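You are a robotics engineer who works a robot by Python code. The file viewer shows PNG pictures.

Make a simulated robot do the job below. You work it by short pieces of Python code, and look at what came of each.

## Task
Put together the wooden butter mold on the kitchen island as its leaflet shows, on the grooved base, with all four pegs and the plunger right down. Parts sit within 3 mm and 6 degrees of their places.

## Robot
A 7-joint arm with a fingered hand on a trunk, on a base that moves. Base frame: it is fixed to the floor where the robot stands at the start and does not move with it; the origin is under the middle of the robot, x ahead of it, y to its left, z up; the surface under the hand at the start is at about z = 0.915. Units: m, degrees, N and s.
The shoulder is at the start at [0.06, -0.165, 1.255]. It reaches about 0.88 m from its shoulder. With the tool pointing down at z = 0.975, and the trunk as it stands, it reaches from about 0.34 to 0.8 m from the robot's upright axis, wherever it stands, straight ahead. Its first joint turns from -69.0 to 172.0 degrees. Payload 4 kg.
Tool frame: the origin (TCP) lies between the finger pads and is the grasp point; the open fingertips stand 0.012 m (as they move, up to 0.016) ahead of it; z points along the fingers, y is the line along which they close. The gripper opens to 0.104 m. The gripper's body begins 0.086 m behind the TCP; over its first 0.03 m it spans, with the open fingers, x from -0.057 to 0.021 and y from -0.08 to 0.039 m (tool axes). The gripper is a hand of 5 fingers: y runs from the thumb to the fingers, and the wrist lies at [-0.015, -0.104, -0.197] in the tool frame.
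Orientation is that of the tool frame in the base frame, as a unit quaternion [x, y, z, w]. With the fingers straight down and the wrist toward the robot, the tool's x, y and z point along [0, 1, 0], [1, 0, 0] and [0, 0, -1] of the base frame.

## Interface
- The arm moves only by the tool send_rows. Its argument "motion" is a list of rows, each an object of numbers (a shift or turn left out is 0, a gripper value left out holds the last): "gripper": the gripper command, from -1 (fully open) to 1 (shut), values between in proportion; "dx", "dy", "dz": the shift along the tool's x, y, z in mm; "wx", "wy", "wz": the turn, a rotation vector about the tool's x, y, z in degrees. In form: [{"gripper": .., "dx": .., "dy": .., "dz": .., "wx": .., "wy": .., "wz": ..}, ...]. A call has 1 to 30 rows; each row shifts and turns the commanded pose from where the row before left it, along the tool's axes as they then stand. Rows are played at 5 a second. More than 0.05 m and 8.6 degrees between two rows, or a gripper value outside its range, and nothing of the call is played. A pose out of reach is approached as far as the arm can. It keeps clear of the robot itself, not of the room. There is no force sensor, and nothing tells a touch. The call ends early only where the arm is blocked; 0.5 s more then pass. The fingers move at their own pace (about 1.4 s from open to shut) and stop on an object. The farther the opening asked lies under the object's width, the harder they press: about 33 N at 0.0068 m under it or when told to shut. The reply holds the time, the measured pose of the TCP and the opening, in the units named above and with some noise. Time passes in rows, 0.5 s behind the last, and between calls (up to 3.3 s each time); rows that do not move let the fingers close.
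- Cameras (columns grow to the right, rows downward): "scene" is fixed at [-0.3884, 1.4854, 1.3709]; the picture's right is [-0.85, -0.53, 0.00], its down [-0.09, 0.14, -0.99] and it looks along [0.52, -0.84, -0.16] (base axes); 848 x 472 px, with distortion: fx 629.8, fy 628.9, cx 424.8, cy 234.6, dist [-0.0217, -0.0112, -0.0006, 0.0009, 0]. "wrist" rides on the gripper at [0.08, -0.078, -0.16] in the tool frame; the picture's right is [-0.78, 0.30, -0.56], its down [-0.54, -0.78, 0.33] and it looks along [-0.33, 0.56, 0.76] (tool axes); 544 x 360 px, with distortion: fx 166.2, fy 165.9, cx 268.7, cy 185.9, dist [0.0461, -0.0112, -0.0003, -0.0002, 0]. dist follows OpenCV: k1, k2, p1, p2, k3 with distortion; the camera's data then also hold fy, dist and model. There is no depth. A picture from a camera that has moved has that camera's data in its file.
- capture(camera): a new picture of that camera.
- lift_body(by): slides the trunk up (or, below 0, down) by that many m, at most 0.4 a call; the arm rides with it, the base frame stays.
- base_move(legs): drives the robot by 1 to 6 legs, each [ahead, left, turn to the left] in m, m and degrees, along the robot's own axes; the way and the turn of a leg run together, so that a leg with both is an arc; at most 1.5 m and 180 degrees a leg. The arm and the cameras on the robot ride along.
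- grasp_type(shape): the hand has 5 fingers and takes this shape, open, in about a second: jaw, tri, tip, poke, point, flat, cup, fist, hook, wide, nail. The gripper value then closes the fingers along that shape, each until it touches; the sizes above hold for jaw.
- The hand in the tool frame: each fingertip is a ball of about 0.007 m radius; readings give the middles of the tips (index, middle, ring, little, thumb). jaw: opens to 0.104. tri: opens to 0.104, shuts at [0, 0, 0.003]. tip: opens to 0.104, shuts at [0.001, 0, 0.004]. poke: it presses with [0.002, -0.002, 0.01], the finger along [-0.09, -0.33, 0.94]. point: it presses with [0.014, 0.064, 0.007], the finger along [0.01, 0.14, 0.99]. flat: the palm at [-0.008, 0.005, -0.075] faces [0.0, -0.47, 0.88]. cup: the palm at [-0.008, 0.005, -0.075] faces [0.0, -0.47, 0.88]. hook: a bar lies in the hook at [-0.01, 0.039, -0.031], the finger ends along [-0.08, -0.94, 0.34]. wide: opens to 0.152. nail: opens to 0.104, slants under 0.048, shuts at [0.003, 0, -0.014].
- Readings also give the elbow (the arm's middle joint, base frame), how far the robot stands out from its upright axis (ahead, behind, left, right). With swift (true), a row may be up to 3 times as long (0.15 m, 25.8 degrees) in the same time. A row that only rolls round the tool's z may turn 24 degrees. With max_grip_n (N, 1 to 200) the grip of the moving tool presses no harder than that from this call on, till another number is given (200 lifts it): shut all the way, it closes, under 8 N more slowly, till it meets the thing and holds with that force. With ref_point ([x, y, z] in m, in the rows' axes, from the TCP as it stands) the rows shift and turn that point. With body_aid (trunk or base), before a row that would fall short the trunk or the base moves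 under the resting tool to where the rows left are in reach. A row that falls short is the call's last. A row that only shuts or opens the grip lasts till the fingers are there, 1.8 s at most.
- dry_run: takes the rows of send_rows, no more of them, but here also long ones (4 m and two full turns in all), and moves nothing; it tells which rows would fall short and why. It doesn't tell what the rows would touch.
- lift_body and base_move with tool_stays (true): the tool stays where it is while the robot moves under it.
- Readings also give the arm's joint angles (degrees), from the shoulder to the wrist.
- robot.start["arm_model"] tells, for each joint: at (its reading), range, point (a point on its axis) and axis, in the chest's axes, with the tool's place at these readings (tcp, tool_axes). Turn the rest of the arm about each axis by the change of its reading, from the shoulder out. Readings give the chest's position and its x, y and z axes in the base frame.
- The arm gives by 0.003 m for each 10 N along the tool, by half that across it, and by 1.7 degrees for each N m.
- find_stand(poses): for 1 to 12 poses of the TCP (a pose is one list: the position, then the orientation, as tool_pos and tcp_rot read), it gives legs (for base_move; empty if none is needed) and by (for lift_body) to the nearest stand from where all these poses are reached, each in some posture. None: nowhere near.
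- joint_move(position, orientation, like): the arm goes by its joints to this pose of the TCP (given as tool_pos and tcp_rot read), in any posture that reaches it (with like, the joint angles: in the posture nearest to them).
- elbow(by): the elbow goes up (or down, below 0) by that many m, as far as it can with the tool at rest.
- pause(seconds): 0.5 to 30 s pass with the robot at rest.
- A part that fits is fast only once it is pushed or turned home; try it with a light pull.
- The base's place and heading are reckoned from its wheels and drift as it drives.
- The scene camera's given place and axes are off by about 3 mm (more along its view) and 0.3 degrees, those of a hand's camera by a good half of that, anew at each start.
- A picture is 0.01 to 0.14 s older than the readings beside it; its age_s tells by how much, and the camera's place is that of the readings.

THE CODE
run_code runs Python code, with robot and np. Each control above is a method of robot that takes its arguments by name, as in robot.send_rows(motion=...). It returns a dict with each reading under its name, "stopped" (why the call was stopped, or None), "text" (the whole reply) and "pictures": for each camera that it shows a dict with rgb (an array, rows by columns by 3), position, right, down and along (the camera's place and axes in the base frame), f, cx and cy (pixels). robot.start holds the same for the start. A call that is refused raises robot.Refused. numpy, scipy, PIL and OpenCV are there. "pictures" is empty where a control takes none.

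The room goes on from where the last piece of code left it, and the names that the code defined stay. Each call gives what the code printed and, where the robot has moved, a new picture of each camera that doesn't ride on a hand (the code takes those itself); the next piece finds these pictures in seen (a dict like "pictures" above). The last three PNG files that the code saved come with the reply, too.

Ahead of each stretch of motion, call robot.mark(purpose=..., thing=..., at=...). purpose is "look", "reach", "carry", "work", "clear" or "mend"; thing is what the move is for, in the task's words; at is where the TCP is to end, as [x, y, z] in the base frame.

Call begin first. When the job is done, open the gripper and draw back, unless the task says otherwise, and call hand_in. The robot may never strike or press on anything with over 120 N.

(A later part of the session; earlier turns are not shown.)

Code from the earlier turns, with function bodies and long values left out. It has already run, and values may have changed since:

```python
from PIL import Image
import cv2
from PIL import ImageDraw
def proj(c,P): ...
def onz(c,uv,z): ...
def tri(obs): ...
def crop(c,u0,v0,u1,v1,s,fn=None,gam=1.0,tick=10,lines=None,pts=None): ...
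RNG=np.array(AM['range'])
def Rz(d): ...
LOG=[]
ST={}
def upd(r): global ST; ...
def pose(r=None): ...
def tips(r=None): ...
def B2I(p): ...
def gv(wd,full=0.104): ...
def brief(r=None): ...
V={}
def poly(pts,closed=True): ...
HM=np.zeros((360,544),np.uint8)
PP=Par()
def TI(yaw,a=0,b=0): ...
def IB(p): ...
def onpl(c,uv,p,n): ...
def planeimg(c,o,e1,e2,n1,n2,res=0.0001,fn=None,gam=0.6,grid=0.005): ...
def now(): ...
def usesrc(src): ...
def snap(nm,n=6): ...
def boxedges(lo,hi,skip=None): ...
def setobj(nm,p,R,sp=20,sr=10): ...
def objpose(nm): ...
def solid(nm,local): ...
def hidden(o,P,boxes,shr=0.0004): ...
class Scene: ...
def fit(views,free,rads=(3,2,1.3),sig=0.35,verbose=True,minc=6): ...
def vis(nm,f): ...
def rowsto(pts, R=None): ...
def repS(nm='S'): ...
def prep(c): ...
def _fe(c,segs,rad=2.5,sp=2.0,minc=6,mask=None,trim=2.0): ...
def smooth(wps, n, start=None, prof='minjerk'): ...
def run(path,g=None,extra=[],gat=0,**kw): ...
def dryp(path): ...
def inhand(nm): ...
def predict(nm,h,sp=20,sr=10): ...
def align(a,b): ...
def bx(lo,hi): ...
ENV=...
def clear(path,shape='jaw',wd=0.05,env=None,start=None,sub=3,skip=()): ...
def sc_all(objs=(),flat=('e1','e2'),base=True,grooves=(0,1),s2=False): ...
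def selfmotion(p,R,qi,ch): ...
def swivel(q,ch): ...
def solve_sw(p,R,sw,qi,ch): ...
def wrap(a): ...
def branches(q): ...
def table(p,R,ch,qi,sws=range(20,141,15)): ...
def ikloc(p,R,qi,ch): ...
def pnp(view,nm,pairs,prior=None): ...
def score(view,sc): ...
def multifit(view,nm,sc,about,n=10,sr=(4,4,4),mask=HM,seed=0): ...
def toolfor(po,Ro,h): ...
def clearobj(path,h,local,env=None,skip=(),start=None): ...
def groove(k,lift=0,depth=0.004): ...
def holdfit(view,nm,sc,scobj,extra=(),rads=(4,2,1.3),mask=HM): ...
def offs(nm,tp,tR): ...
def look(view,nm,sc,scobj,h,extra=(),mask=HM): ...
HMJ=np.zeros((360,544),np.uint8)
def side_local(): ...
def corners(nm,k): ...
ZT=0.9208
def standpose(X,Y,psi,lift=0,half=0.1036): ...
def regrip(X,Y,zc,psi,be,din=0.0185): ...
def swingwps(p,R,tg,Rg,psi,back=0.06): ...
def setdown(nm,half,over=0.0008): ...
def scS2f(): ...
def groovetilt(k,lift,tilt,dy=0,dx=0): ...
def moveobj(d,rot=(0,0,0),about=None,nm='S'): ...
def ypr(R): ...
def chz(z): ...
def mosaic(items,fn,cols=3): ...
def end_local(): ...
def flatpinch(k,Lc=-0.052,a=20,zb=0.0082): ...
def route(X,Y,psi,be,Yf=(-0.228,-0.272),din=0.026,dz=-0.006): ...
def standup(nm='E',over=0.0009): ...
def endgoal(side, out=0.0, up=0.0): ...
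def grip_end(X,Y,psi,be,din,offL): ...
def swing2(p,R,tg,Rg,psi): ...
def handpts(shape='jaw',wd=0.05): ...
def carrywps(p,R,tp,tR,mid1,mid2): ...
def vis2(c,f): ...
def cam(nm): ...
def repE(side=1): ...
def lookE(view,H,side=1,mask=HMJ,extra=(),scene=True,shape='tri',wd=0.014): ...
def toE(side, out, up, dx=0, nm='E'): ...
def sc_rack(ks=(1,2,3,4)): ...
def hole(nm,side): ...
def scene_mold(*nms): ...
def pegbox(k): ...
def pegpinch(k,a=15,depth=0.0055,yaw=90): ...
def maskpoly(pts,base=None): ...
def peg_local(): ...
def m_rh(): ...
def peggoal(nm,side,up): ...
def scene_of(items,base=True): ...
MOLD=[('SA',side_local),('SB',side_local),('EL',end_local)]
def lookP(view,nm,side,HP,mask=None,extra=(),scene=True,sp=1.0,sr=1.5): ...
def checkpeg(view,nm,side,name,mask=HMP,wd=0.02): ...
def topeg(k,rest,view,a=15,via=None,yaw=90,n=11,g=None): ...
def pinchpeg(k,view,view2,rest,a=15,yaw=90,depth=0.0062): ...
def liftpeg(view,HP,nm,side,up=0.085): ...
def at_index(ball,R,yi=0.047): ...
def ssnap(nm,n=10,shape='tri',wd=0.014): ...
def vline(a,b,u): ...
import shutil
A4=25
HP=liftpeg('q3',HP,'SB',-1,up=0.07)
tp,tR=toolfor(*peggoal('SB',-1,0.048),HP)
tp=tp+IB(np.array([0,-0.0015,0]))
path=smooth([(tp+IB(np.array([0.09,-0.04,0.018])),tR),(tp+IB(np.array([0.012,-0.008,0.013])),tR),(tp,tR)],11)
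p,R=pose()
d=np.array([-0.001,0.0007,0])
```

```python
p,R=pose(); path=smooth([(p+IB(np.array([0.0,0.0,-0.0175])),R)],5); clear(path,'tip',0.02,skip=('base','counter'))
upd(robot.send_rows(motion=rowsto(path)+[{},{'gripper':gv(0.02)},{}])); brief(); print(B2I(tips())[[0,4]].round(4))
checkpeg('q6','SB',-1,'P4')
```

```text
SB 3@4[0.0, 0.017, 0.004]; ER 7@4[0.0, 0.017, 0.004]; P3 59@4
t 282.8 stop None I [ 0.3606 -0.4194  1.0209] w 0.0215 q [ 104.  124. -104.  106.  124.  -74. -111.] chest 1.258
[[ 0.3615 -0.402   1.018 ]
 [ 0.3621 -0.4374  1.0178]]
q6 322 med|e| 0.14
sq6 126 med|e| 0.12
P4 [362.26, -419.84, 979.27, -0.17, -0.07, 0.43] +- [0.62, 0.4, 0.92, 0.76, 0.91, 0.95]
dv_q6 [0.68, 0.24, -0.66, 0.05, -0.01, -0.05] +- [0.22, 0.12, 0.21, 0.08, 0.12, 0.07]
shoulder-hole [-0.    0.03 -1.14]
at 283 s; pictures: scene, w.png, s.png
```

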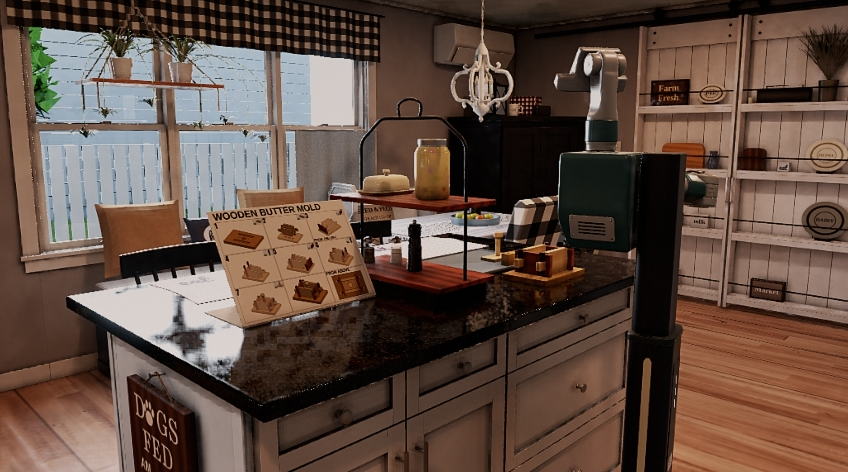

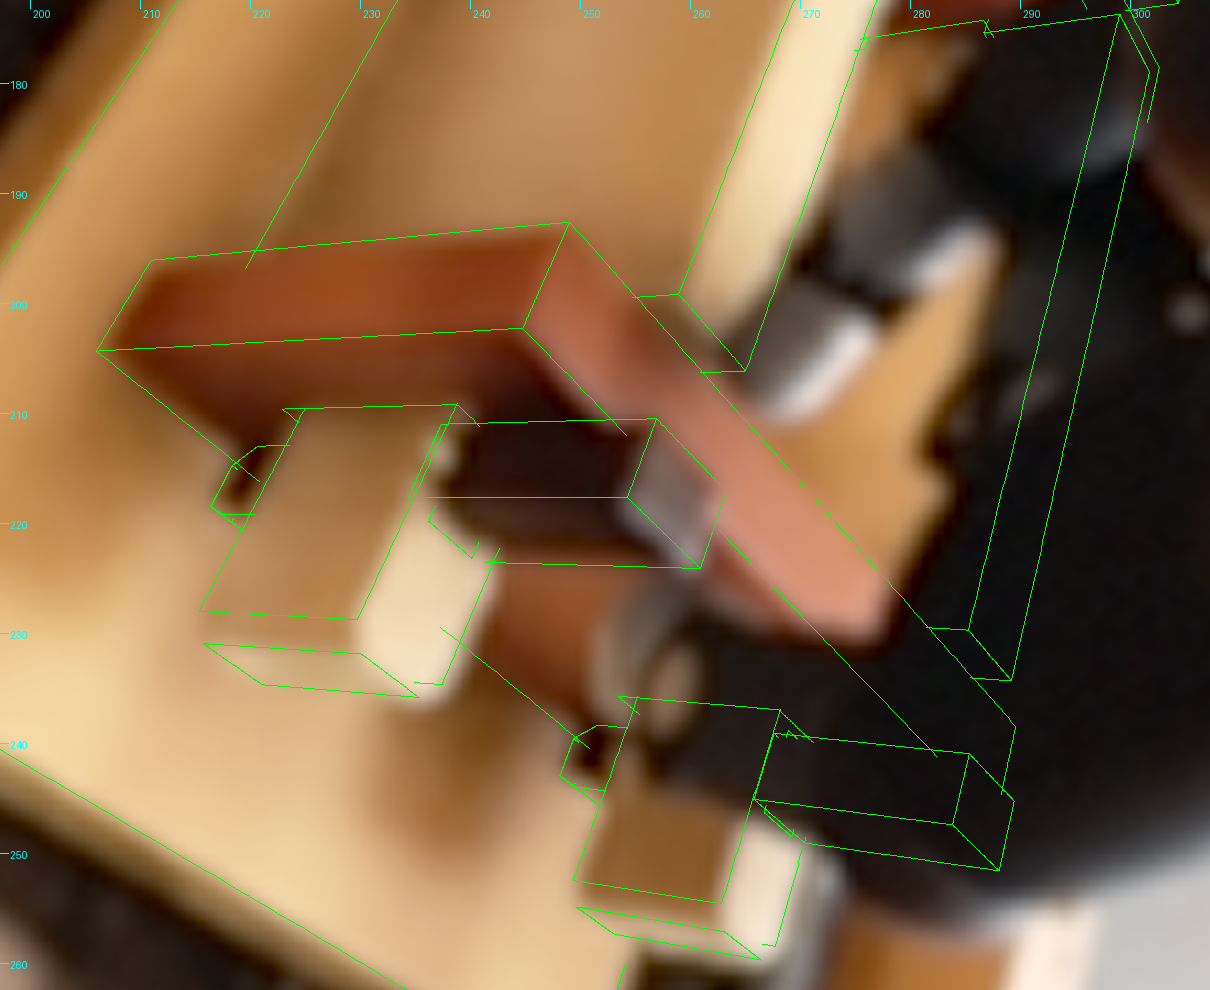

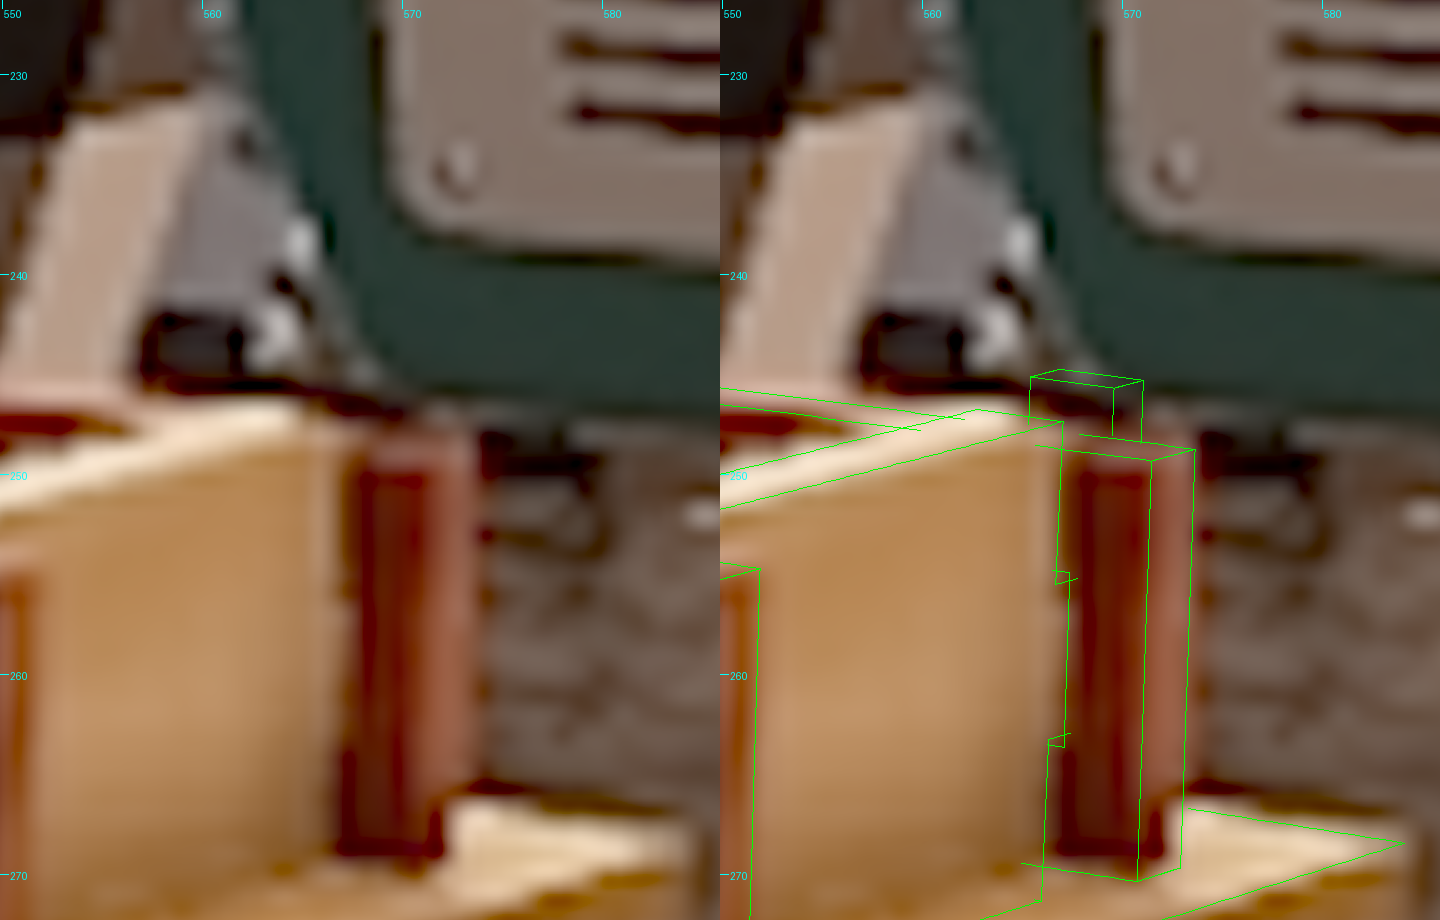

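```python
MOLD.append(('P4',peg_local)); ENV['P4']=solid('P4',peg_local)[1]
# local frame: origin at the plate's bottom centre, x across, y along, z up
PP.add('plD',[61,116,10],[3,4,3]); PP.add('knob',[7.5,16,78,86,98],[2,3,6,6,6])  # stem r, knob r, cone start, cylinder start, top
def plunger_local(eye=None):
    W,L,T=PP['plD']; rs,rk,z0,z1,z2=PP['knob']
    e=boxedges((-W/2,-L/2,0),(W/2,L/2,T)); n=10; th=np.arange(n)*2*np.pi/n
    b=[(np.array([0,0,T/2]),np.array([W,L,T])/2)]
    for k in range(1):
        b+=[(np.array([0,0,(T+z1)/2]),np.array([rs*0.68,rs*0.68,(z1-T)/2])),(np.array([0,0,(z1+z2)/2]),np.array([rk*0.66,rk*0.66,(z2-z1)/2]))]
    e+=poly([(rk*np.cos(t)*1.033,rk*np.sin(t)*1.033,z2) for t in th])
    if eye is not None:
        d=np.linalg.norm(eye[:2]); a=np.arctan2(eye[1],eye[0])
        for r,za,zb in ((rs,T,z0-12),(rk,z1,z2)):
            for s in (1,-1):
                t=a+s*np.arccos(r/d); e.append((np.array([r*np.cos(t),r*np.sin(t),za]),np.array([r*np.cos(t),r*np.sin(t),zb])))
    return e,b
def pl_for(view,nm='PL'):
    def loc():
        p,R=objpose(nm); return plunger_local(R.T@(cam(view)['position']-p)*1000)
    return loc
def scPL(view): return Scene(lambda: solid('PL',pl_for(view)))
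X1,_=tri([(cam('j1'),np.array([301,295.])),(cam('g8'),np.array([350.5,124.])),(cam('m7'),np.array([375.5,132.]))]); print('knob top',X1,_)
c=cam('j1'); print([onz(c,np.array(u),0.931).round(4) for u in ((221.3,325),(253,332.5))])
setobj('PL',np.array([X1[0],X1[1],ZT]),Rz(-2.5),4,4); PP.sig['PL'][2]=1.0; PP.sig['PL'][3:5]=0.02
PP.add('knob',[7.5,16,X1[2]*1000-920.8-20,X1[2]*1000-920.8-12,X1[2]*1000-920.8],[2,3,6,6,4])
vs=['g8','m7','j1','k1','b2','d2']; its=[]
for k in vs:
    c=cam(k); u,v=proj(c,np.array([X1[0],X1[1],0.965])); im=crop(c,u-60,v-55,u+60,v+55,5,gam=1.0,lines=vis(k,scPL(k))); ImageDraw.Draw(im).text((30,30),k,fill=(255,255,0)); its.append(im)
mosaic(its,'c.png')
```

```text
knob top [ 0.66061786 -0.44546795  1.01917185] [array([-0.11, -0.14]), array([ 0.64, -0.41]), array([-0.8 ,  0.32])]
[array([ 0.6288, -0.5021,  0.931 ]), array([ 0.6906, -0.505 ,  0.931 ])]
at 283 s; pictures: c.png
```

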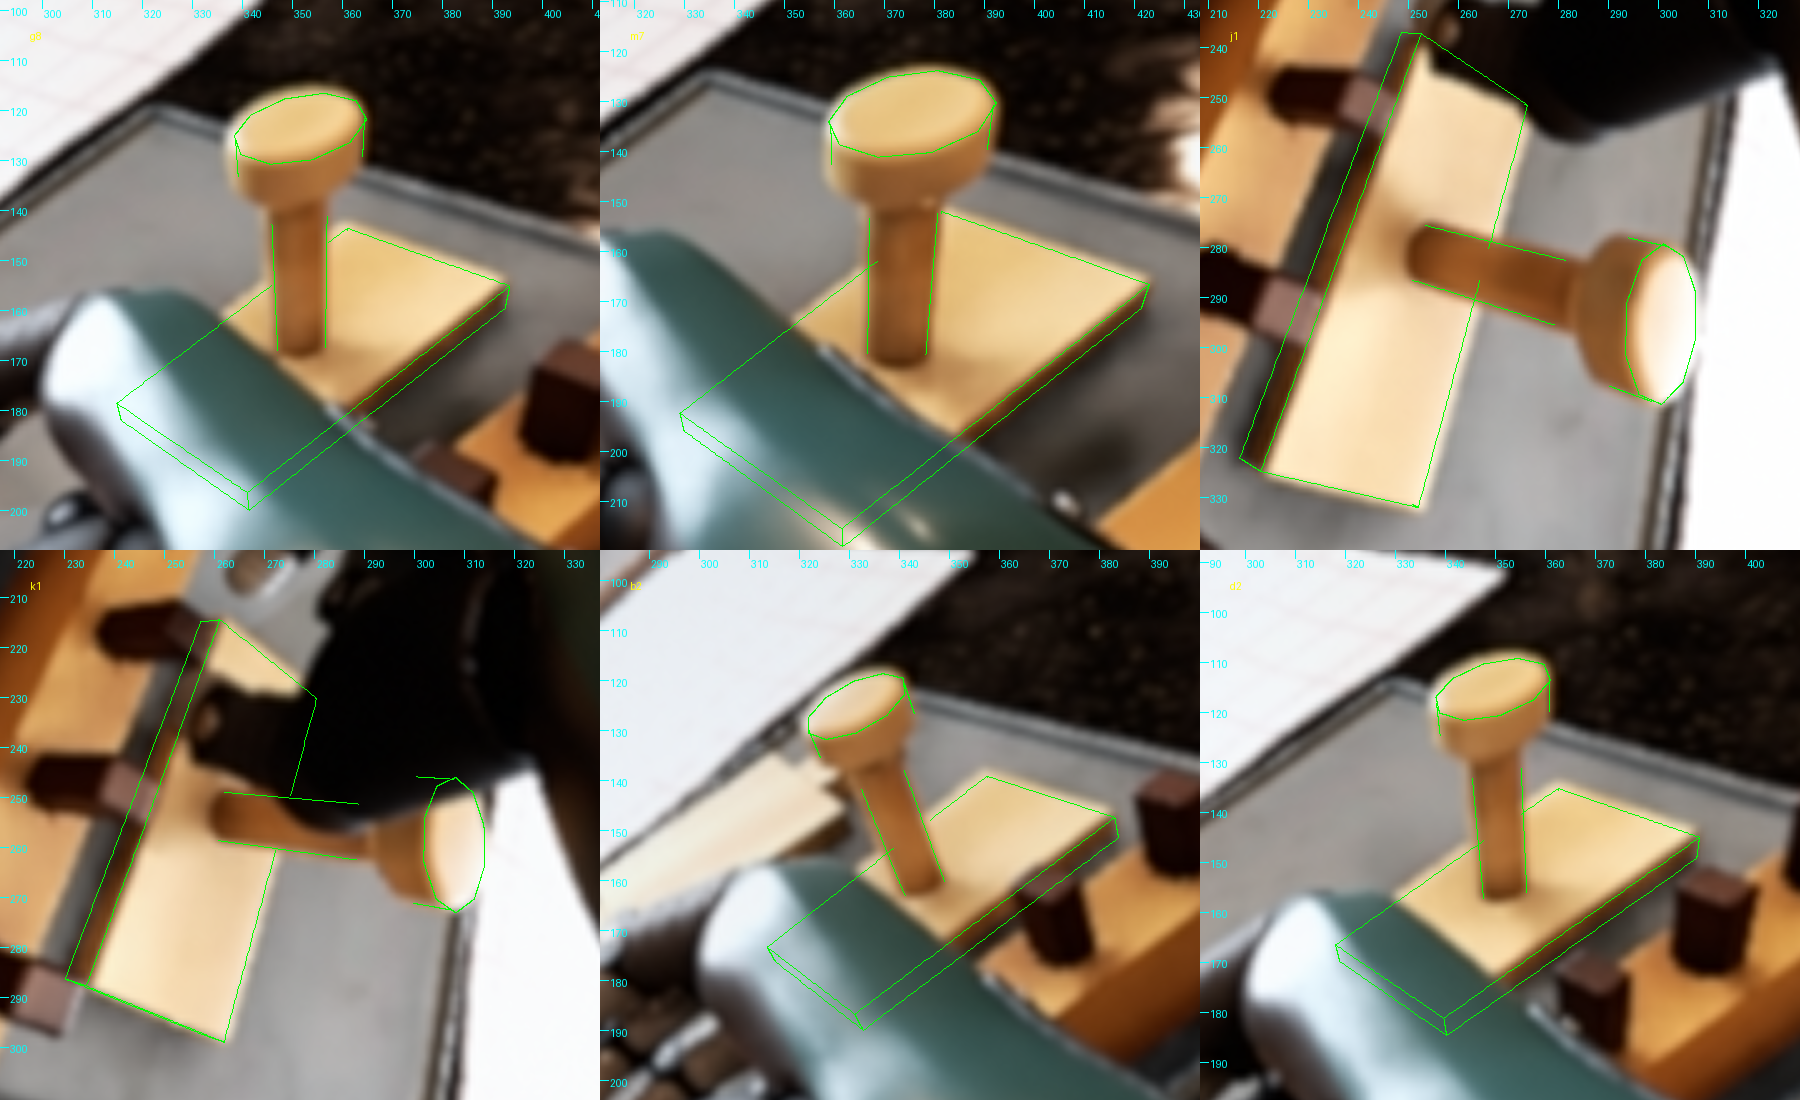

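```python
import inspect
print(PP['plD'],PP['knob'],objpose('PL'))
for k in ENV: print(k,[(c.round(4).tolist(),h.round(4).tolist()) for c,h,R in ENV[k]])
print(list(V.keys()))
```

```text
[ 61. 116.  10.] [ 7.5        16.         78.37185304 86.37185304 98.37185304] (array([ 0.66061786, -0.44546795,  0.9208    ]), array([[ 0.99904822,  0.04361939,  0.        ],
       [-0.04361939,  0.99904822,  0.        ],
       [ 0.        ,  0.        ,  1.        ]]))
counter [([0.7, 0.1, 0.857], [0.5, 0.9, 0.057])]
tray [([0.69, -0.3425, 0.911], [0.15, 0.2175, 0.011])]
shelf1 [([0.6425, 0.0635, 0.938], [0.2375, 0.1365, 0.024])]
shelf2 [([0.6425, 0.0635, 1.1725], [0.2375, 0.1365, 0.0125])]
rack [([0.572, -0.4425, 0.942], [0.02, 0.0825, 0.022])]
pegs []
base [([0.402, -0.34, 0.922], [0.08, 0.12, 0.012])]
plunger [([0.6625, -0.4425, 0.9775], [0.0225, 0.0225, 0.0575])]
SA [([0.4426, -0.3393, 0.9678], [0.0397, 0.0596, 0.0078]), ([0.4426, -0.3393, 0.9678], [0.0128, 0.1009, 0.0078]), ([0.4426, -0.3393, 0.9678], [0.0128, 0.1037, 0.0052])]
SB [([0.3627, -0.3389, 0.9677], [0.0397, 0.0596, 0.0078]), ([0.3627, -0.3389, 0.9677], [0.0128, 0.1009, 0.0078]), ([0.3627, -0.3389, 0.9677], [0.0128, 0.1037, 0.0052])]
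EL [([0.4576, -0.2733, 0.9674], [0.0346, 0.007, 0.007]), ([0.4014, -0.2728, 0.9431], [0.0101, 0.0631, 0.007]), ([0.3454, -0.2722, 0.9678], [0.0346, 0.007, 0.007]), ([0.4016, -0.2726, 0.9921], [0.0101, 0.0631, 0.007]), ([0.4015, -0.2727, 0.9676], [0.0346, 0.0306, 0.007])]
P1 [([0.4422, -0.2592, 0.9951], [0.0076, 0.0048, 0.0156]), ([0.4422, -0.259, 0.962], [0.0035, 0.0049, 0.0175]), ([0.4422, -0.2589, 0.942], [0.002, 0.003, 0.0025]), ([0.4422, -0.2589, 0.9433], [0.0028, 0.004, 0.0012])]
P2 [([0.3625, -0.2584, 0.9951], [0.0076, 0.0048, 0.0156]), ([0.3625, -0.2583, 0.962], [0.0035, 0.0049, 0.0175]), ([0.3625, -0.2583, 0.942], [0.002, 0.003, 0.0025]), ([0.3625, -0.2583, 0.9433], [0.0028, 0.004, 0.0012])]
rim [([0.841, -0.23, 0.925], [0.0035, 0.1, 0.004])]
ER [([0.4578, -0.4067, 0.9673], [0.0346, 0.007, 0.007]), ([0.4016, -0.4067, 0.9431], [0.0101, 0.0631, 0.007]), ([0.3456, -0.4067, 0.968], [0.0346, 0.007, 0.007]), ([0.4018, -0.4067, 0.9921], [0.0101, 0.0631, 0.007]), ([0.4017, -0.4067, 0.9676], [0.0346, 0.0306, 0.007])]
P3 [([0.4427, -0.4211, 0.9961], [0.0076, 0.0048, 0.0156]), ([0.4426, -0.4208, 0.963], [0.0035, 0.0049, 0.0175]), ([0.4426, -0.4206, 0.943], [0.002, 0.003, 0.0025]), ([0.4426, -0.4206, 0.9442], [0.0028, 0.004, 0.0012])]
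P4 [([0.3622, -0.4198, 0.9949], [0.0076, 0.0048, 0.0156]), ([0.3623, -0.4199, 0.9618], [0.0035, 0.0049, 0.0175]), ([0.3623, -0.42, 0.9418], [0.002, 0.003, 0.0025]), ([0.3623, -0.4199, 0.943], [0.0028, 0.004, 0.0012])]
['w0', 'w1', 'a1', 'a2', 'a3', 'a4', 'a5', 'a6', 'a7', 'a8', 'a9', 'a10', 'a11', 'b1', 'b2', 'b3', 'b4', 'b5', 'b6', 'b7', 'b8', 'b9', 'b10', 'b11', 'b12', 'b13', 'c1', 'c2', 'c3', 'c4', 'c5', 'c6', 'c7', 'd1', 'd2', 'd3', 'd4', 'd5', 'd6', 'd7', 'd8', 'd9', 'd10', 'd11', 'd12', 'd13', 'd14', 'e0', 'f0', 'g1', 'g2', 'g3', 'g4', 'g5', 'g6', 'g7', 'g8', 'g9', 'g10', 'h1', 'sh1', 'h2', 'sh2', 'h3', 'sh3', 'h4', 'sh4', 'h5', 'sh5', 'i1', 'si1', 'j1', 'j2', 'j3', 'j4', 'sj4', 'j5', 'sj5', 'j6', 'sj6', 'j7', 'sj7', 'k1', 'k2', 'k3', 'k4', 'sk4', 'k5', 'sk5', 'k6', 'sk6', 'm1', 'm2', 'm3', 'm4', 'm5', 'm6', 'm7', 'm8', 'm9', 'n1', 'sn1', 'n2', 'sn2', 'n3', 'sn3', 'sn3b', 'n4', 'sn4', 'n5', 'sn5', 'n6', 'sn6', 'o1', 'so1', 'p1', 'p2', 'p3', 'p4', 'p5', 'p6', 'sp6', 'q1', 'q2', 'q3', 'q4', 'q5', 'q6', 'sq6']
at 283 s; pictures: none, as the robot has not moved
```

```python
import os
print(sorted(os.listdir('.'))[:200])
views={}
for v in ['g8','m7','j1','k1','b2','d2']:
    views[v]=(scPL(v),HM|HMJ)
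print(PP.sig['plD'],PP.sig['knob'],PP.sig['PL'])
ims=[]
for v in views:
    c=cam(v); u=proj(c,np.array([0.6606,-0.4455,0.96]))
    ims.append(crop(c,u[0]-60,u[1]-60,u[0]+60,u[1]+60,4,lines=vis(v,views[v][0]),tick=0,gam=0.8))
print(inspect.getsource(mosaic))
mosaic(ims,3,'pl.png') if 'fn' in inspect.signature(mosaic).parameters else None
```

```text
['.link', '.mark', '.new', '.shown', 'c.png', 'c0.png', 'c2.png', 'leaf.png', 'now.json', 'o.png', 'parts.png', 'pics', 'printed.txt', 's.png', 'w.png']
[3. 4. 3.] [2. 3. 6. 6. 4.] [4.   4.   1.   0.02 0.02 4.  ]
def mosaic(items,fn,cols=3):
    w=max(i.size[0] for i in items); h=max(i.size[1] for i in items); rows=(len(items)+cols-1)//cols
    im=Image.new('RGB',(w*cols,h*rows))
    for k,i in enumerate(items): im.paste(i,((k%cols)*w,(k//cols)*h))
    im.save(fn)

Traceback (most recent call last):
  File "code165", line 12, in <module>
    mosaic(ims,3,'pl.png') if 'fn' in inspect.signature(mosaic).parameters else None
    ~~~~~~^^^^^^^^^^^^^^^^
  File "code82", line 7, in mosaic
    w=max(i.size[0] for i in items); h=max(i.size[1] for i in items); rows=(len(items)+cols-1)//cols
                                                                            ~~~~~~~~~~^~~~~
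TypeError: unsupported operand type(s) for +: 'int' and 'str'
at 283 s; pictures: none, as the robot has not moved
```

```python
mosaic(ims,'pl.png',3)
```

```text
at 283 s; pictures: pl.png
```

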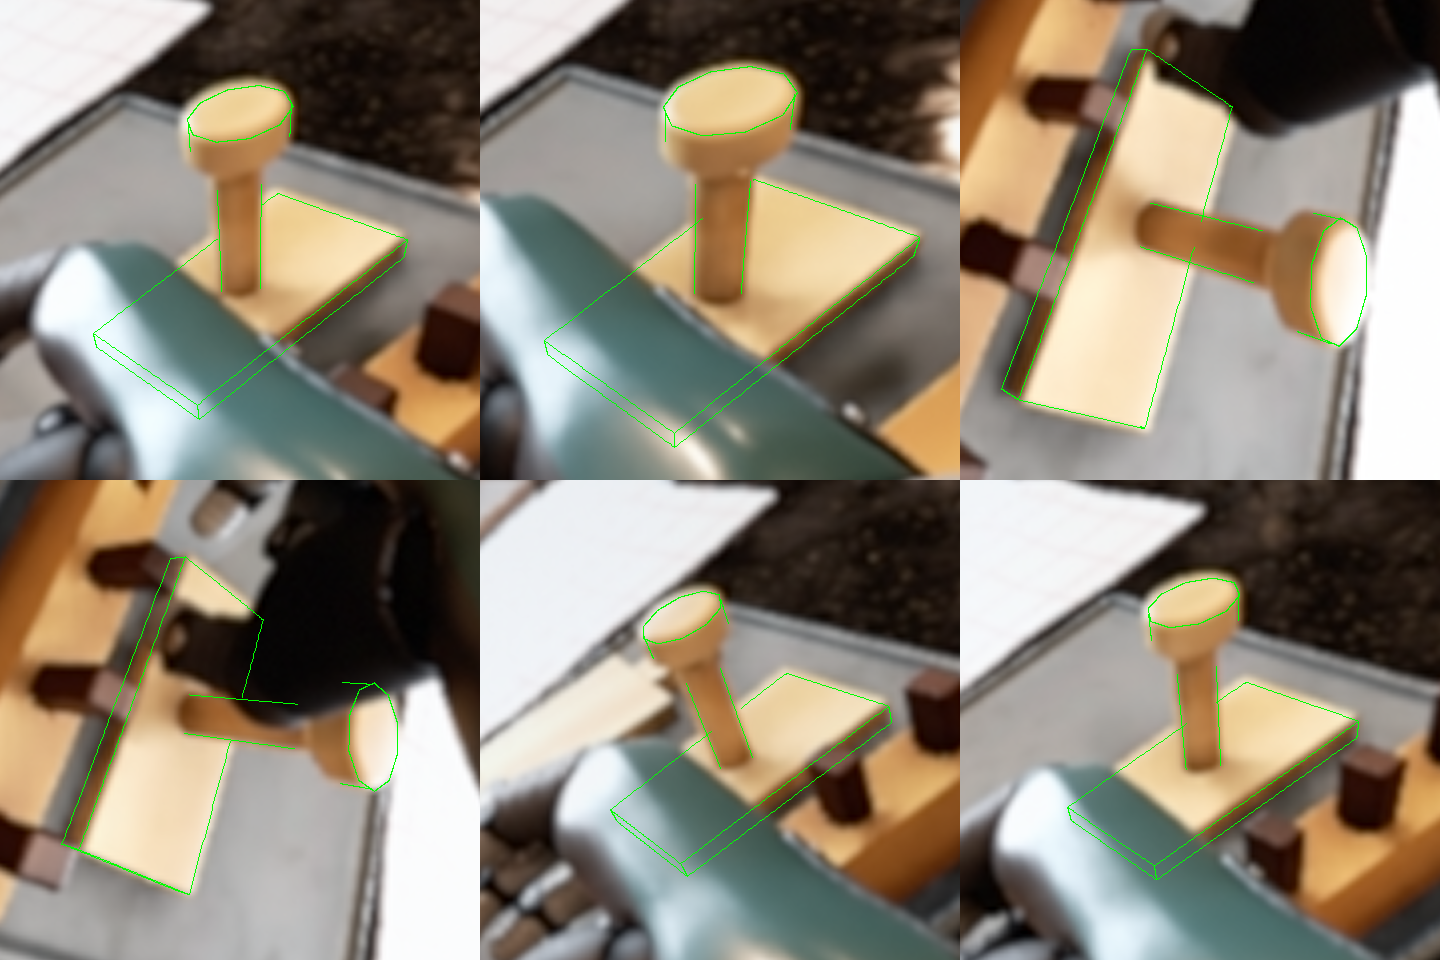

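View leaf.png

```text
The path leaf.png is not an absolute path, it should start with `/`. Maybe you meant /leaf.png?
```

```python
print(os.getcwd())
views={}
for v in ['g8','m7','b2','d2']: views[v]=(scPL(v),HM|HMJ)
for v in ['j1','k1']:
    dark=cv2.dilate((V[v]['rgb'].astype(float).mean(2)<35).astype(np.uint8),np.ones((5,5),np.uint8))>0
    views[v]=(scPL(v),HM|dark)
Es=fit(views,['PL','plD','knob']+['dv_'+v for v in views])
Image.open('leaf.png').save('c.png')
```

```text
/workdir/runs/start0
g8 73 med|e| 0.13
m7 79 med|e| 0.1
b2 68 med|e| 0.1
d2 81 med|e| 0.11
j1 63 med|e| 0.1
k1 19 med|e| 0.12
PL [660.98, -445.42, 919.93, 0.0, 0.0, -0.09] +- [0.72, 0.4, 0.77, 0.02, 0.02, 0.22]
plD [61.09, 115.69, 13.76] +- [0.31, 0.51, 0.63]
knob [8.4, 16.4, 78.34, 86.38, 100.08] +- [0.1, 0.17, 6.0, 6.0, 0.64]
at 283 s; pictures: c.png
```

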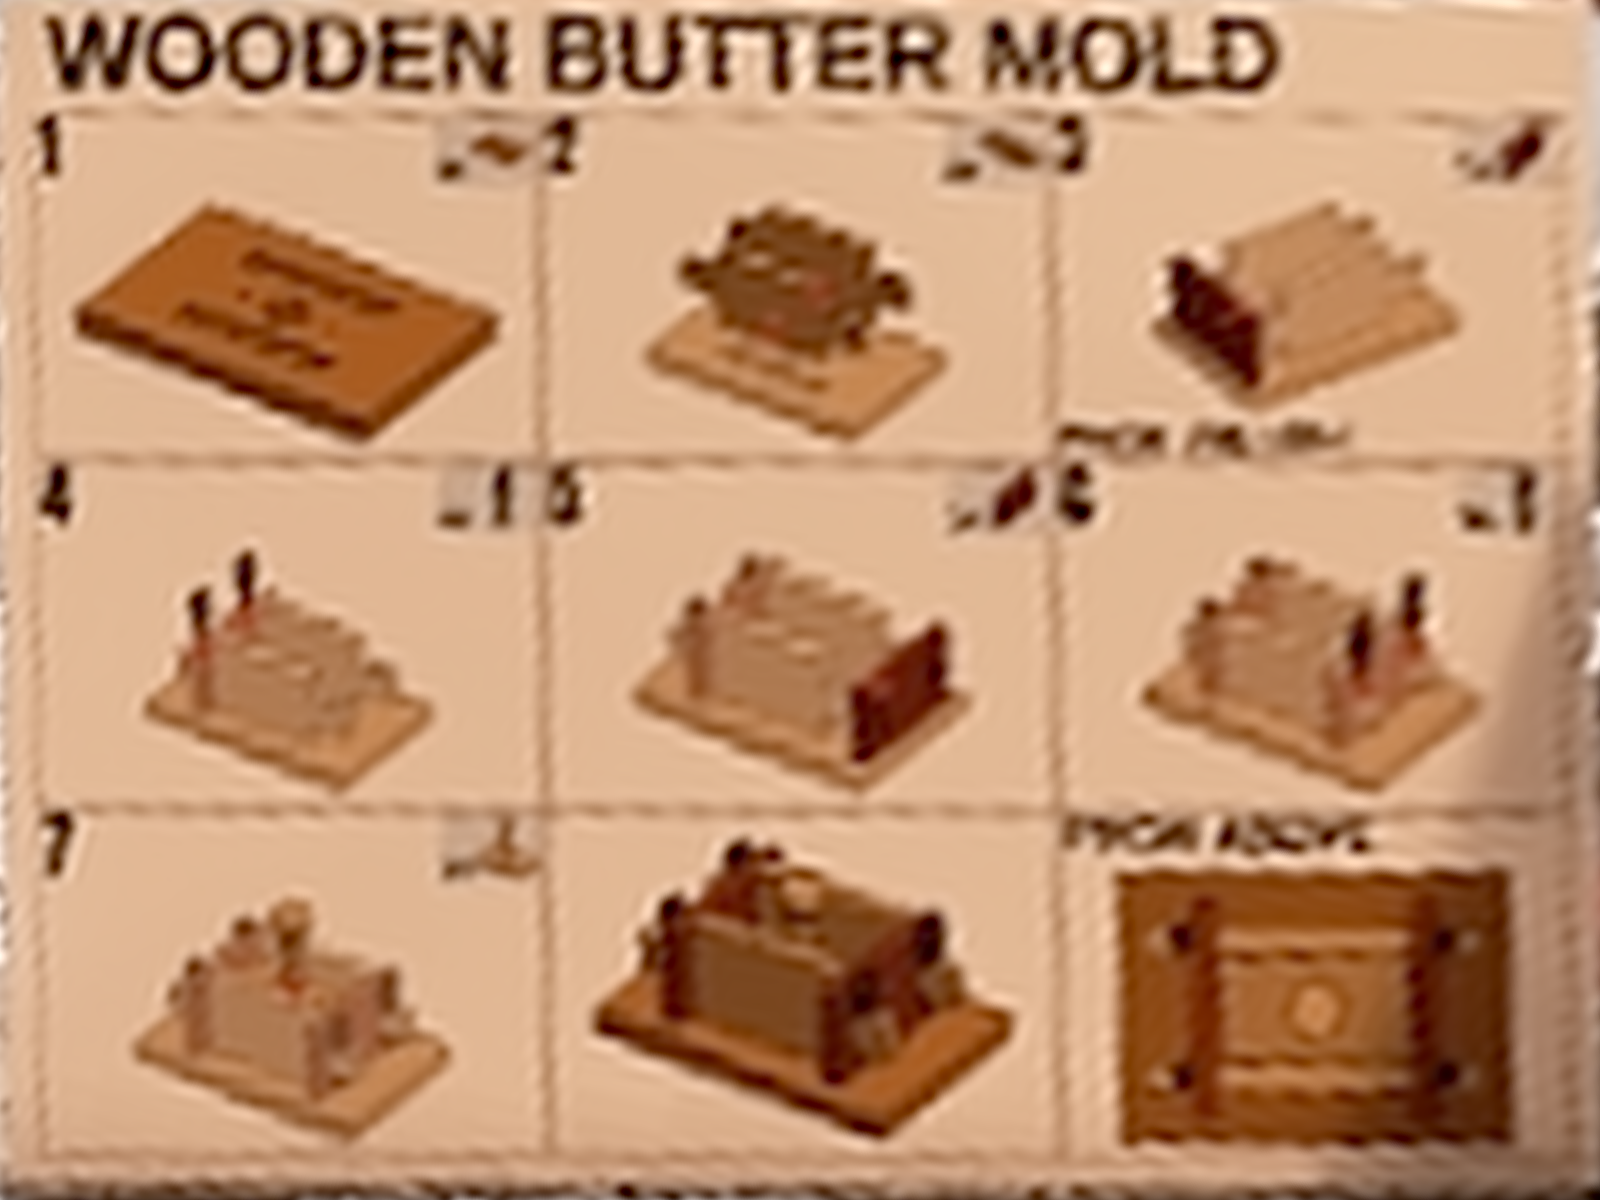

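```python
q0=np.array(ST['joint angles']); print(RNG)
pk=np.array([0.661,-0.4454,1.011]); pl_=np.array([0.4026,-0.3395,1.024])
for yaw in (0,15,30,45,60):
  for a,b in ((0,0),(10,0),(20,0),(0,10),(0,-10)):
    out=[]; q=q0
    for p in (pk+[0,0,0.05],pk,pk+[0,0,0.1],pl_+[0,0,0.09],pl_):
        q,e,m=ikloc(IB(p),TI(yaw,a,b),q,chz(1.258)); out.append('%4.0f%s'%(m,'!' if e>2e-3 else ' '))
    print(yaw,a,b,out,q.round())
```

```text
[[ -66.  170.]
 [ -23.  147.]
 [-147.  147.]
 [   2.  144.]
 [-164.  164.]
 [-115.  115.]
 [-172.  172.]]
0 0 0 ['  26 ', '  32 ', '  21 ', '  24 ', '  24 '] [  92.  114. -123.  112.   68.  -57.  -61.]
0 10 0 ['  21 ', '  28 ', '  19 ', '  24 ', '  24 '] [  96.  110. -123.  116.   58.  -72.  -57.]
0 20 0 ['  18 ', '  25 ', '  16 ', '  24 ', '  24 '] [  97.  104. -122.  120.   50.  -88.  -56.]
0 0 10 ['  15 ', '  21 ', '   9 ', '  24 ', '  25 '] [ 101.  107. -122.  107.   89.  -75.  -80.]
0 0 -10 ['  37 ', '  35 ', '  33 ', '  23 ', '  20 '] [  84.  118. -127.  116.   13.  -50.  -10.]
15 0 0 ['  20 ', '  27 ', '  19 ', '  24 ', '  24 '] [  89.  115. -123.  107.   97.  -47. -102.]
15 10 0 ['  24 ', '  31 ', '  22 ', '  24 ', '  24 '] [  92.  114. -123.  113.   66.  -56.  -77.]
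15 20 0 ['  26 ', '  33 ', '  23 ', '  25 ', '  24 '] [  93.  111. -123.  118.   49.  -69.  -67.]
15 0 10 ['  13 ', '  19 ', '   7 ', '  24 ', '  25 '] [ 100.  107. -122.  104.  101.  -70. -105.]
15 0 -10 ['  31 ', '  28 ', '  30 ', '  22 ', '  13 '] [  94.  117. -134.  109.   59.  -34.  -70.]
30 0 0 ['  11 ', '   9 ', '  12 ', '  24 ', '  21 '] [  94.  113. -126.  102.  131.  -53. -149.]
30 10 0 ['  17 ', '  15 ', '  18 ', '  24 ', '  24 '] [  89.  115. -123.  109.   97.  -45. -119.]
30 20 0 ['  22 ', '  22 ', '  22 ', '  24 ', '  23 '] [  90.  115. -124.  115.   54.  -51.  -83.]
30 0 10 ['   9 ', '  11 ', '   3 ', '  24 ', '  25 '] [ 101.  106. -122.  100.  114.  -71. -130.]
30 0 -10 ['   8 ', '   5 ', '  11 ', '  17 ', '   2 '] [ 116.  113. -145.  102.  136.  -51. -161.]
45 0 0 ['   0!', '   0!', '   0!', '  16 ', '   6 '] [ 112.  107. -135.   96.  135.  -69. -166.]
45 10 0 ['   0!', '   0!', '   0!', '  18 ', '  11 '] [ 107.  111. -133.  103.  124.  -58. -161.]
45 20 0 ['   0!', '   0!', '   0 ', '  21 ', '  24 '] [  83.  118. -123.  110.  103.  -36. -143.]
45 0 10 ['   0!', '   0!', '   0!', '  23 ', '  20 '] [ 104.  103. -124.   97.  123.  -77. -152.]
45 0 -10 ['   0!', '   0!', '   0!', '   6 ', '   0!'] [ 126.  109. -147.   97.  138.  -68. -172.]
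60 0 0 ['   0!', '   0!', '   0!', '   1 ', '   0!'] [ 134.  101. -147.   92.  129.  -87. -172.]
60 10 0 ['   0!', '   0!', '   0!', '   0 ', '   0!'] [ 133.  106. -147.   99.  122.  -78. -172.]
60 20 0 ['   0!', '   0!', '   0!', '   0 ', '   0!'] [ 129.  110. -147.  106.  114.  -66. -172.]
60 0 10 ['   0!', '   0!', '   0!', '   9 ', '   4 '] [ 111.  100. -128.   93.  127.  -86. -168.]
60 0 -10 ['   0!', '   0!', '   0!', '   0!', '   0!'] [ 134.  103. -147.   93.  133.  -82. -172.]
at 283 s; pictures: none, as the robot has not moved
```

```python
seenw=set()
for L in LOG:
    t=np.array(L['fingertips'])
    if abs(t[0,0]+t[1,0])<0.004 and t[2,1]<0.05 and abs(t[0,1]-t[1,1])<0.006:
        k=round(L['gripper_width'],3)
        if k not in seenw: seenw.add(k); print(L['time_s'],k,t[[0,1,4,2,3]].round(4).tolist())
po,Ro=objpose('PL')
def circ(r,z,n=24): 
    th=np.arange(n+1)*2*np.pi/n; P=po+np.c_[r*np.cos(th),r*np.sin(th),np.full(n+1,z)]/1000; return [(P[i],P[i+1]) for i in range(n)]
ims=[]
for v in ['m7','j1','g8']:
    c=cam(v); u=proj(c,po+[0,0,0.088])
    ims.append(crop(c,u[0]-26,u[1]-26,u[0]+26,u[1]+26,10,tick=0,gam=1.2))
for v in ['m7','j1','g8']:
    c=cam(v); u=proj(c,po+[0,0,0.088])
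    ims.append(crop(c,u[0]-26,u[1]-26,u[0]+26,u[1]+26,10,lines=circ(16.4,100)+circ(16.4,84)+circ(8.4,76),tick=0,gam=1.2))
mosaic(ims,'c.png',3)
```

```text
45.5 0.007 [[0.0068, 0.0107, 0.0038], [-0.0104, 0.0105, 0.0036], [-0.0005, -0.014, 0.0029], [-0.0263, 0.0089, 0.0016], [-0.0433, 0.007, -0.0119]]
96.5 0.008 [[0.0059, 0.0133, 0.0045], [-0.0096, 0.0106, 0.0035], [0.0012, -0.0131, 0.0026], [-0.0286, 0.0087, -0.0005], [-0.0423, 0.0072, -0.0115]]
144.0 0.04 [[0.0094, 0.0272, 0.0046], [-0.0092, 0.0272, 0.004], [0.0001, -0.0286, 0.0026], [-0.025, -0.0072, -0.0547], [-0.0354, -0.0083, -0.0614]]
146.3 0.006 [[0.0093, 0.0092, 0.005], [-0.0088, 0.0097, 0.0041], [-0.0004, -0.0152, 0.003], [-0.0253, -0.0067, -0.0618], [-0.0359, -0.0067, -0.0684]]
162.7 0.028 [[0.0092, 0.0214, 0.0036], [-0.009, 0.0214, 0.0043], [0.0006, -0.0225, 0.0026], [-0.0246, -0.0068, -0.0556], [-0.0364, -0.0074, -0.0621]]
230.2 0.101 [[0.0077, 0.054, 0.0043], [-0.0101, 0.055, 0.0037], [-0.0002, -0.0592, 0.0016], [-0.0254, -0.0067, -0.0562], [-0.0363, -0.009, -0.0614]]
234.4 0.009 [[0.0077, 0.012, 0.0042], [-0.008, 0.0113, 0.0036], [0.0001, -0.0113, 0.0028], [-0.0249, -0.0075, -0.0607], [-0.0365, -0.0072, -0.0675]]
251.3 0.027 [[0.0086, 0.0205, 0.0048], [-0.0089, 0.0186, 0.0035], [0.0009, -0.0214, 0.0034], [-0.025, -0.0082, -0.0556], [-0.0358, -0.0075, -0.0616]]
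at 283 s; pictures: c.png
```

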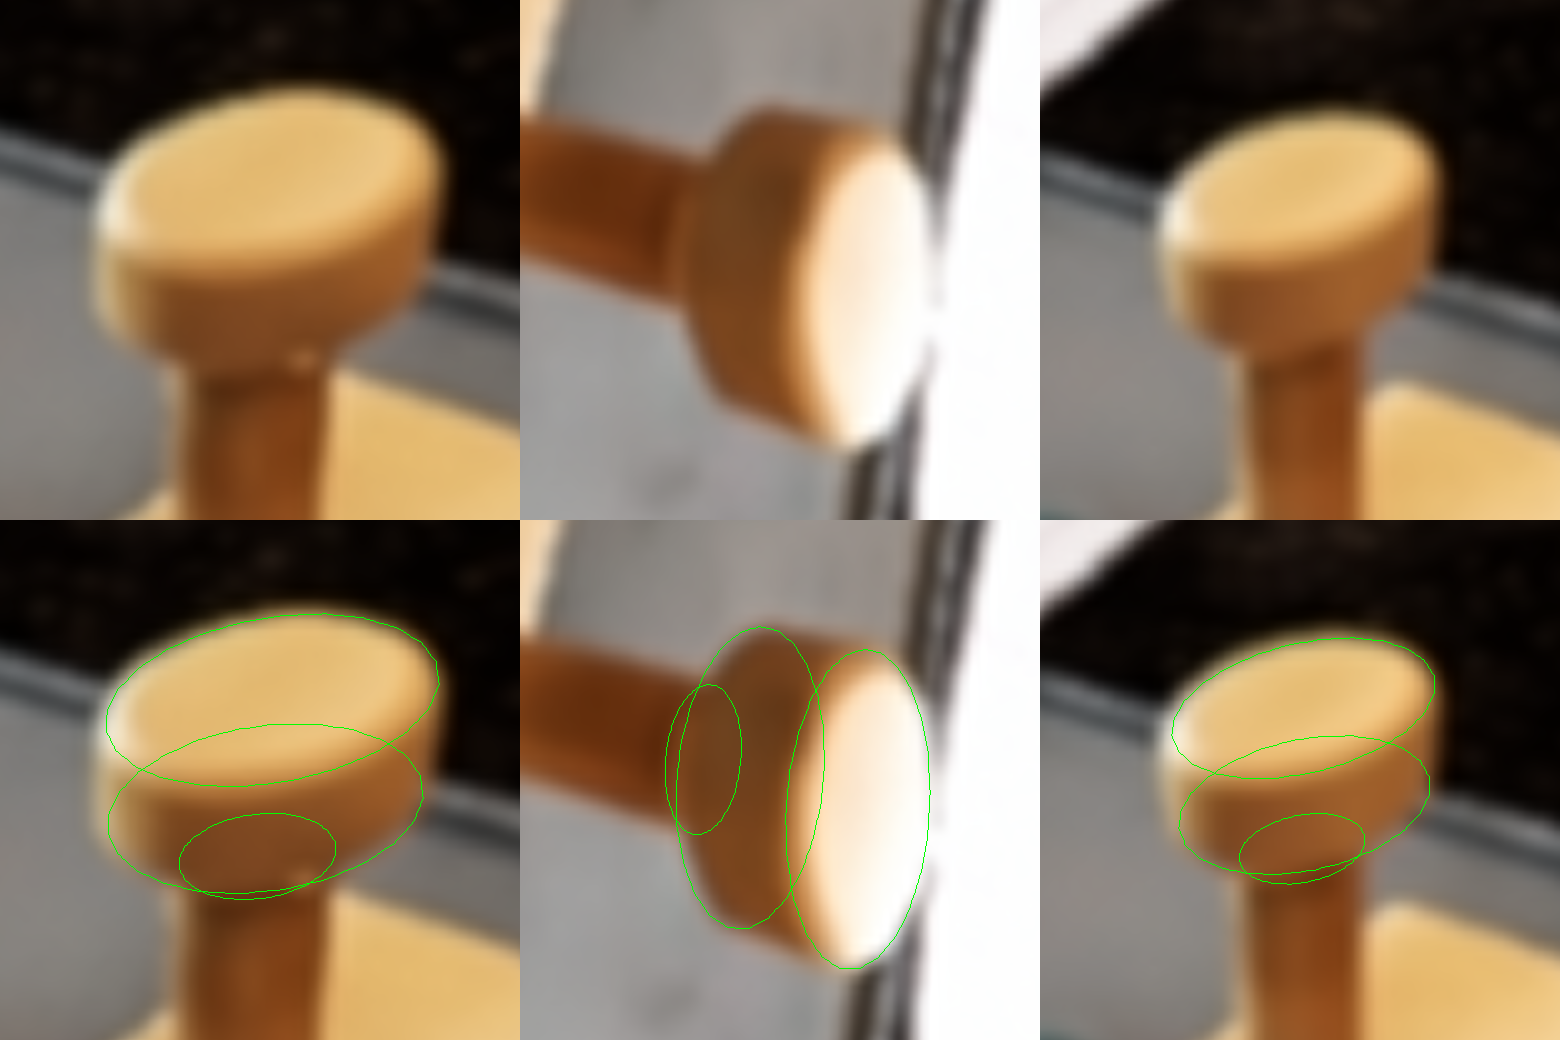

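```python
PP.v['knob'][:]=[8.4,16.6,84+10,84,100]
PP.mu['knob'][:]=PP.v['knob']
ENV['plunger']=[(np.array([0.661,-0.4454,0.9272]),np.array([0.0305,0.058,0.007]),np.eye(3)),(np.array([0.661,-0.4454,0.97]),np.array([0.017,0.017,0.05]),np.eye(3))]
p,R=pose(); pI=B2I(p)
Rg=TI(0,0,0)
up=[(p+[0,0,0.006],R),(p+[0,0,0.02],R),(p+[0,0,0.038],R)]
hov=IB(np.array([0.661,-0.4454,1.056]))
sw=smooth([(IB(pI+[0.04,-0.002,0.062]),TI(76,21)),(IB(np.array([0.56,-0.435,1.09])),TI(25,7)),(IB(np.array([0.65,-0.4454,1.075])),TI(3,1)),(hov,Rg)],16,start=up[-1])
path=up+sw
clear(path,'tip',0.0215)
dryp(path)
q=np.array(ST['joint angles'])
for P,Rr in path:
    q,e,m=ikloc(P,Rr,q,chz(1.258)); print(B2I(P).round(3),ypr(Rr),q.round(),round(m))
clear([(hov,Rg)],'tri',0.104,start=(hov,Rg))
```

```text
plunger 25@18; SB 6@0[0.0, 0.018, 0.004]; ER 10@0[0.0, 0.018, 0.004]; P4 8@0[0.0, -0.018, 0.003]
every row is in reach

[ 0.361 -0.419  1.027] [90.5 24.7  1.4] [  53.  123. -125.   83.   38.   28. -117.] 22
[ 0.361 -0.419  1.041] [90.5 24.7  1.4] [  57.  124. -126.   83.   33.   28. -113.] 21
[ 0.361 -0.419  1.059] [90.5 24.7  1.4] [  64.  125. -126.   84.   27.   28. -105.] 21
[ 0.364 -0.42   1.061] [89.3 24.4  1.4] [  67.  124. -126.   84.   24.   27. -102.] 21
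[ 0.373 -0.42   1.069] [85.8 23.5  1.1] [  71.  124. -125.   84.   21.   25.  -94.] 22
[ 0.389 -0.421  1.079] [80.  22.   0.5] [  75.  123. -123.   84.   15.   21.  -81.] 24
[ 0.409 -0.422  1.084] [72.9 20.2  0.4] [  75.  122. -119.   84.   13.   16.  -71.] 25
[ 0.43  -0.423  1.086] [65.9 18.3  1. ] [  72.  121. -116.   83.   14.   13.  -63.] 26
[ 0.451 -0.425  1.087] [58.9 16.4  1.4] [  69.  121. -112.   82.   14.    9.  -55.] 26
[ 0.472 -0.427  1.088] [51.9 14.4  1.6] [  64.  121. -108.   80.   17.    6.  -49.] 26
[ 0.493 -0.429  1.089] [44.8 12.4  1.5] [  58.  121. -103.   78.   19.    2.  -42.] 26
[ 0.516 -0.431  1.09 ] [37.8 10.4  1.2] [ 52. 122. -99.  75.  21.  -0. -34.] 25
[ 0.54  -0.433  1.09 ] [30.8  8.5  0.6] [ 46. 122. -94.  72.  19.  -2. -24.] 25
[ 0.565 -0.435  1.09 ] [23.8  6.7  0.1] [ 41. 122. -89.  68.  15.  -4. -11.] 25
[ 0.594 -0.439  1.088] [16.8  4.8  0.3] [ 34. 122. -84.  63.  12.  -5.  -0.] 25
[ 0.624 -0.443  1.083] [9.8 2.8 0.2] [ 27. 122. -78.  57.   9.  -5.  11.] 25
[ 0.647 -0.445  1.076] [3.9 1.2 0. ] [ 21. 122. -73.  52.   4.  -6.  22.] 25
[ 0.658 -0.445  1.063] [0.9 0.3 0. ] [ 17. 122. -70.  50.   3.  -7.  27.] 25
[ 0.661 -0.445  1.056] [ 0. -0.  0.] [ 15. 122. -69.  49.   3.  -7.  28.] 25
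plunger 46@0
at 283 s; pictures: scene
```

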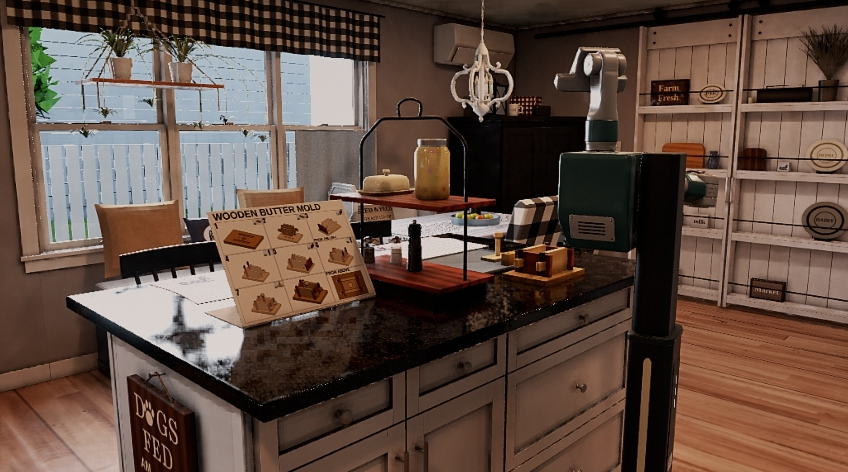

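```python
robot.mark(purpose='clear',thing='peg',at=up[-1][0].round(4).tolist())
r=run(up)
robot.mark(purpose='reach',thing='plunger',at=IB(np.array([0.661,-0.4454,1.016])).round(4).tolist())
sw=smooth([(IB(pI+[0.04,-0.002,0.062]),TI(76,21)),(IB(np.array([0.56,-0.435,1.09])),TI(25,7)),(IB(np.array([0.65,-0.4454,1.075])),TI(3,1)),(hov,Rg)],16)
r=run(sw,g=gv(0.07),gat=2)
if r['stopped'] is None and np.linalg.norm(pose()[0]-hov)<0.008:
    upd(robot.grasp_type(shape='tri')); brief()
c=snap('r1')
c=cam('r1') if 'dv_r1' in PP.v else V['r1']
crop(c,0,0,544,360,2.5,'w.png',gam=0.8,tick=50)
```

```text
t 284.0 stop None I [ 0.3605 -0.4206  1.0588] w 0.0214 q [ 104.  124.  -98.  107.  125.  -79. -107.] chest 1.2572
  rows 3 err mm [-0.1 -1.2 -0.1] deg [0. 0. 0.]
t 288.2 stop None I [ 0.6628 -0.4422  1.0548] w 0.0698 q [ 87.  78. -87.  73.  86. -53.   6.] chest 1.2568
  rows 16 err mm [ 1.8  3.2 -1.2] deg [ 0.06  0.25 -0.09]
t 289.1 stop None I [ 0.663  -0.4424  1.0547] w 0.0953 q [ 87.  78. -87.  73.  86. -54.   6.] chest 1.2568
at 289 s; pictures: scene, w.png
```

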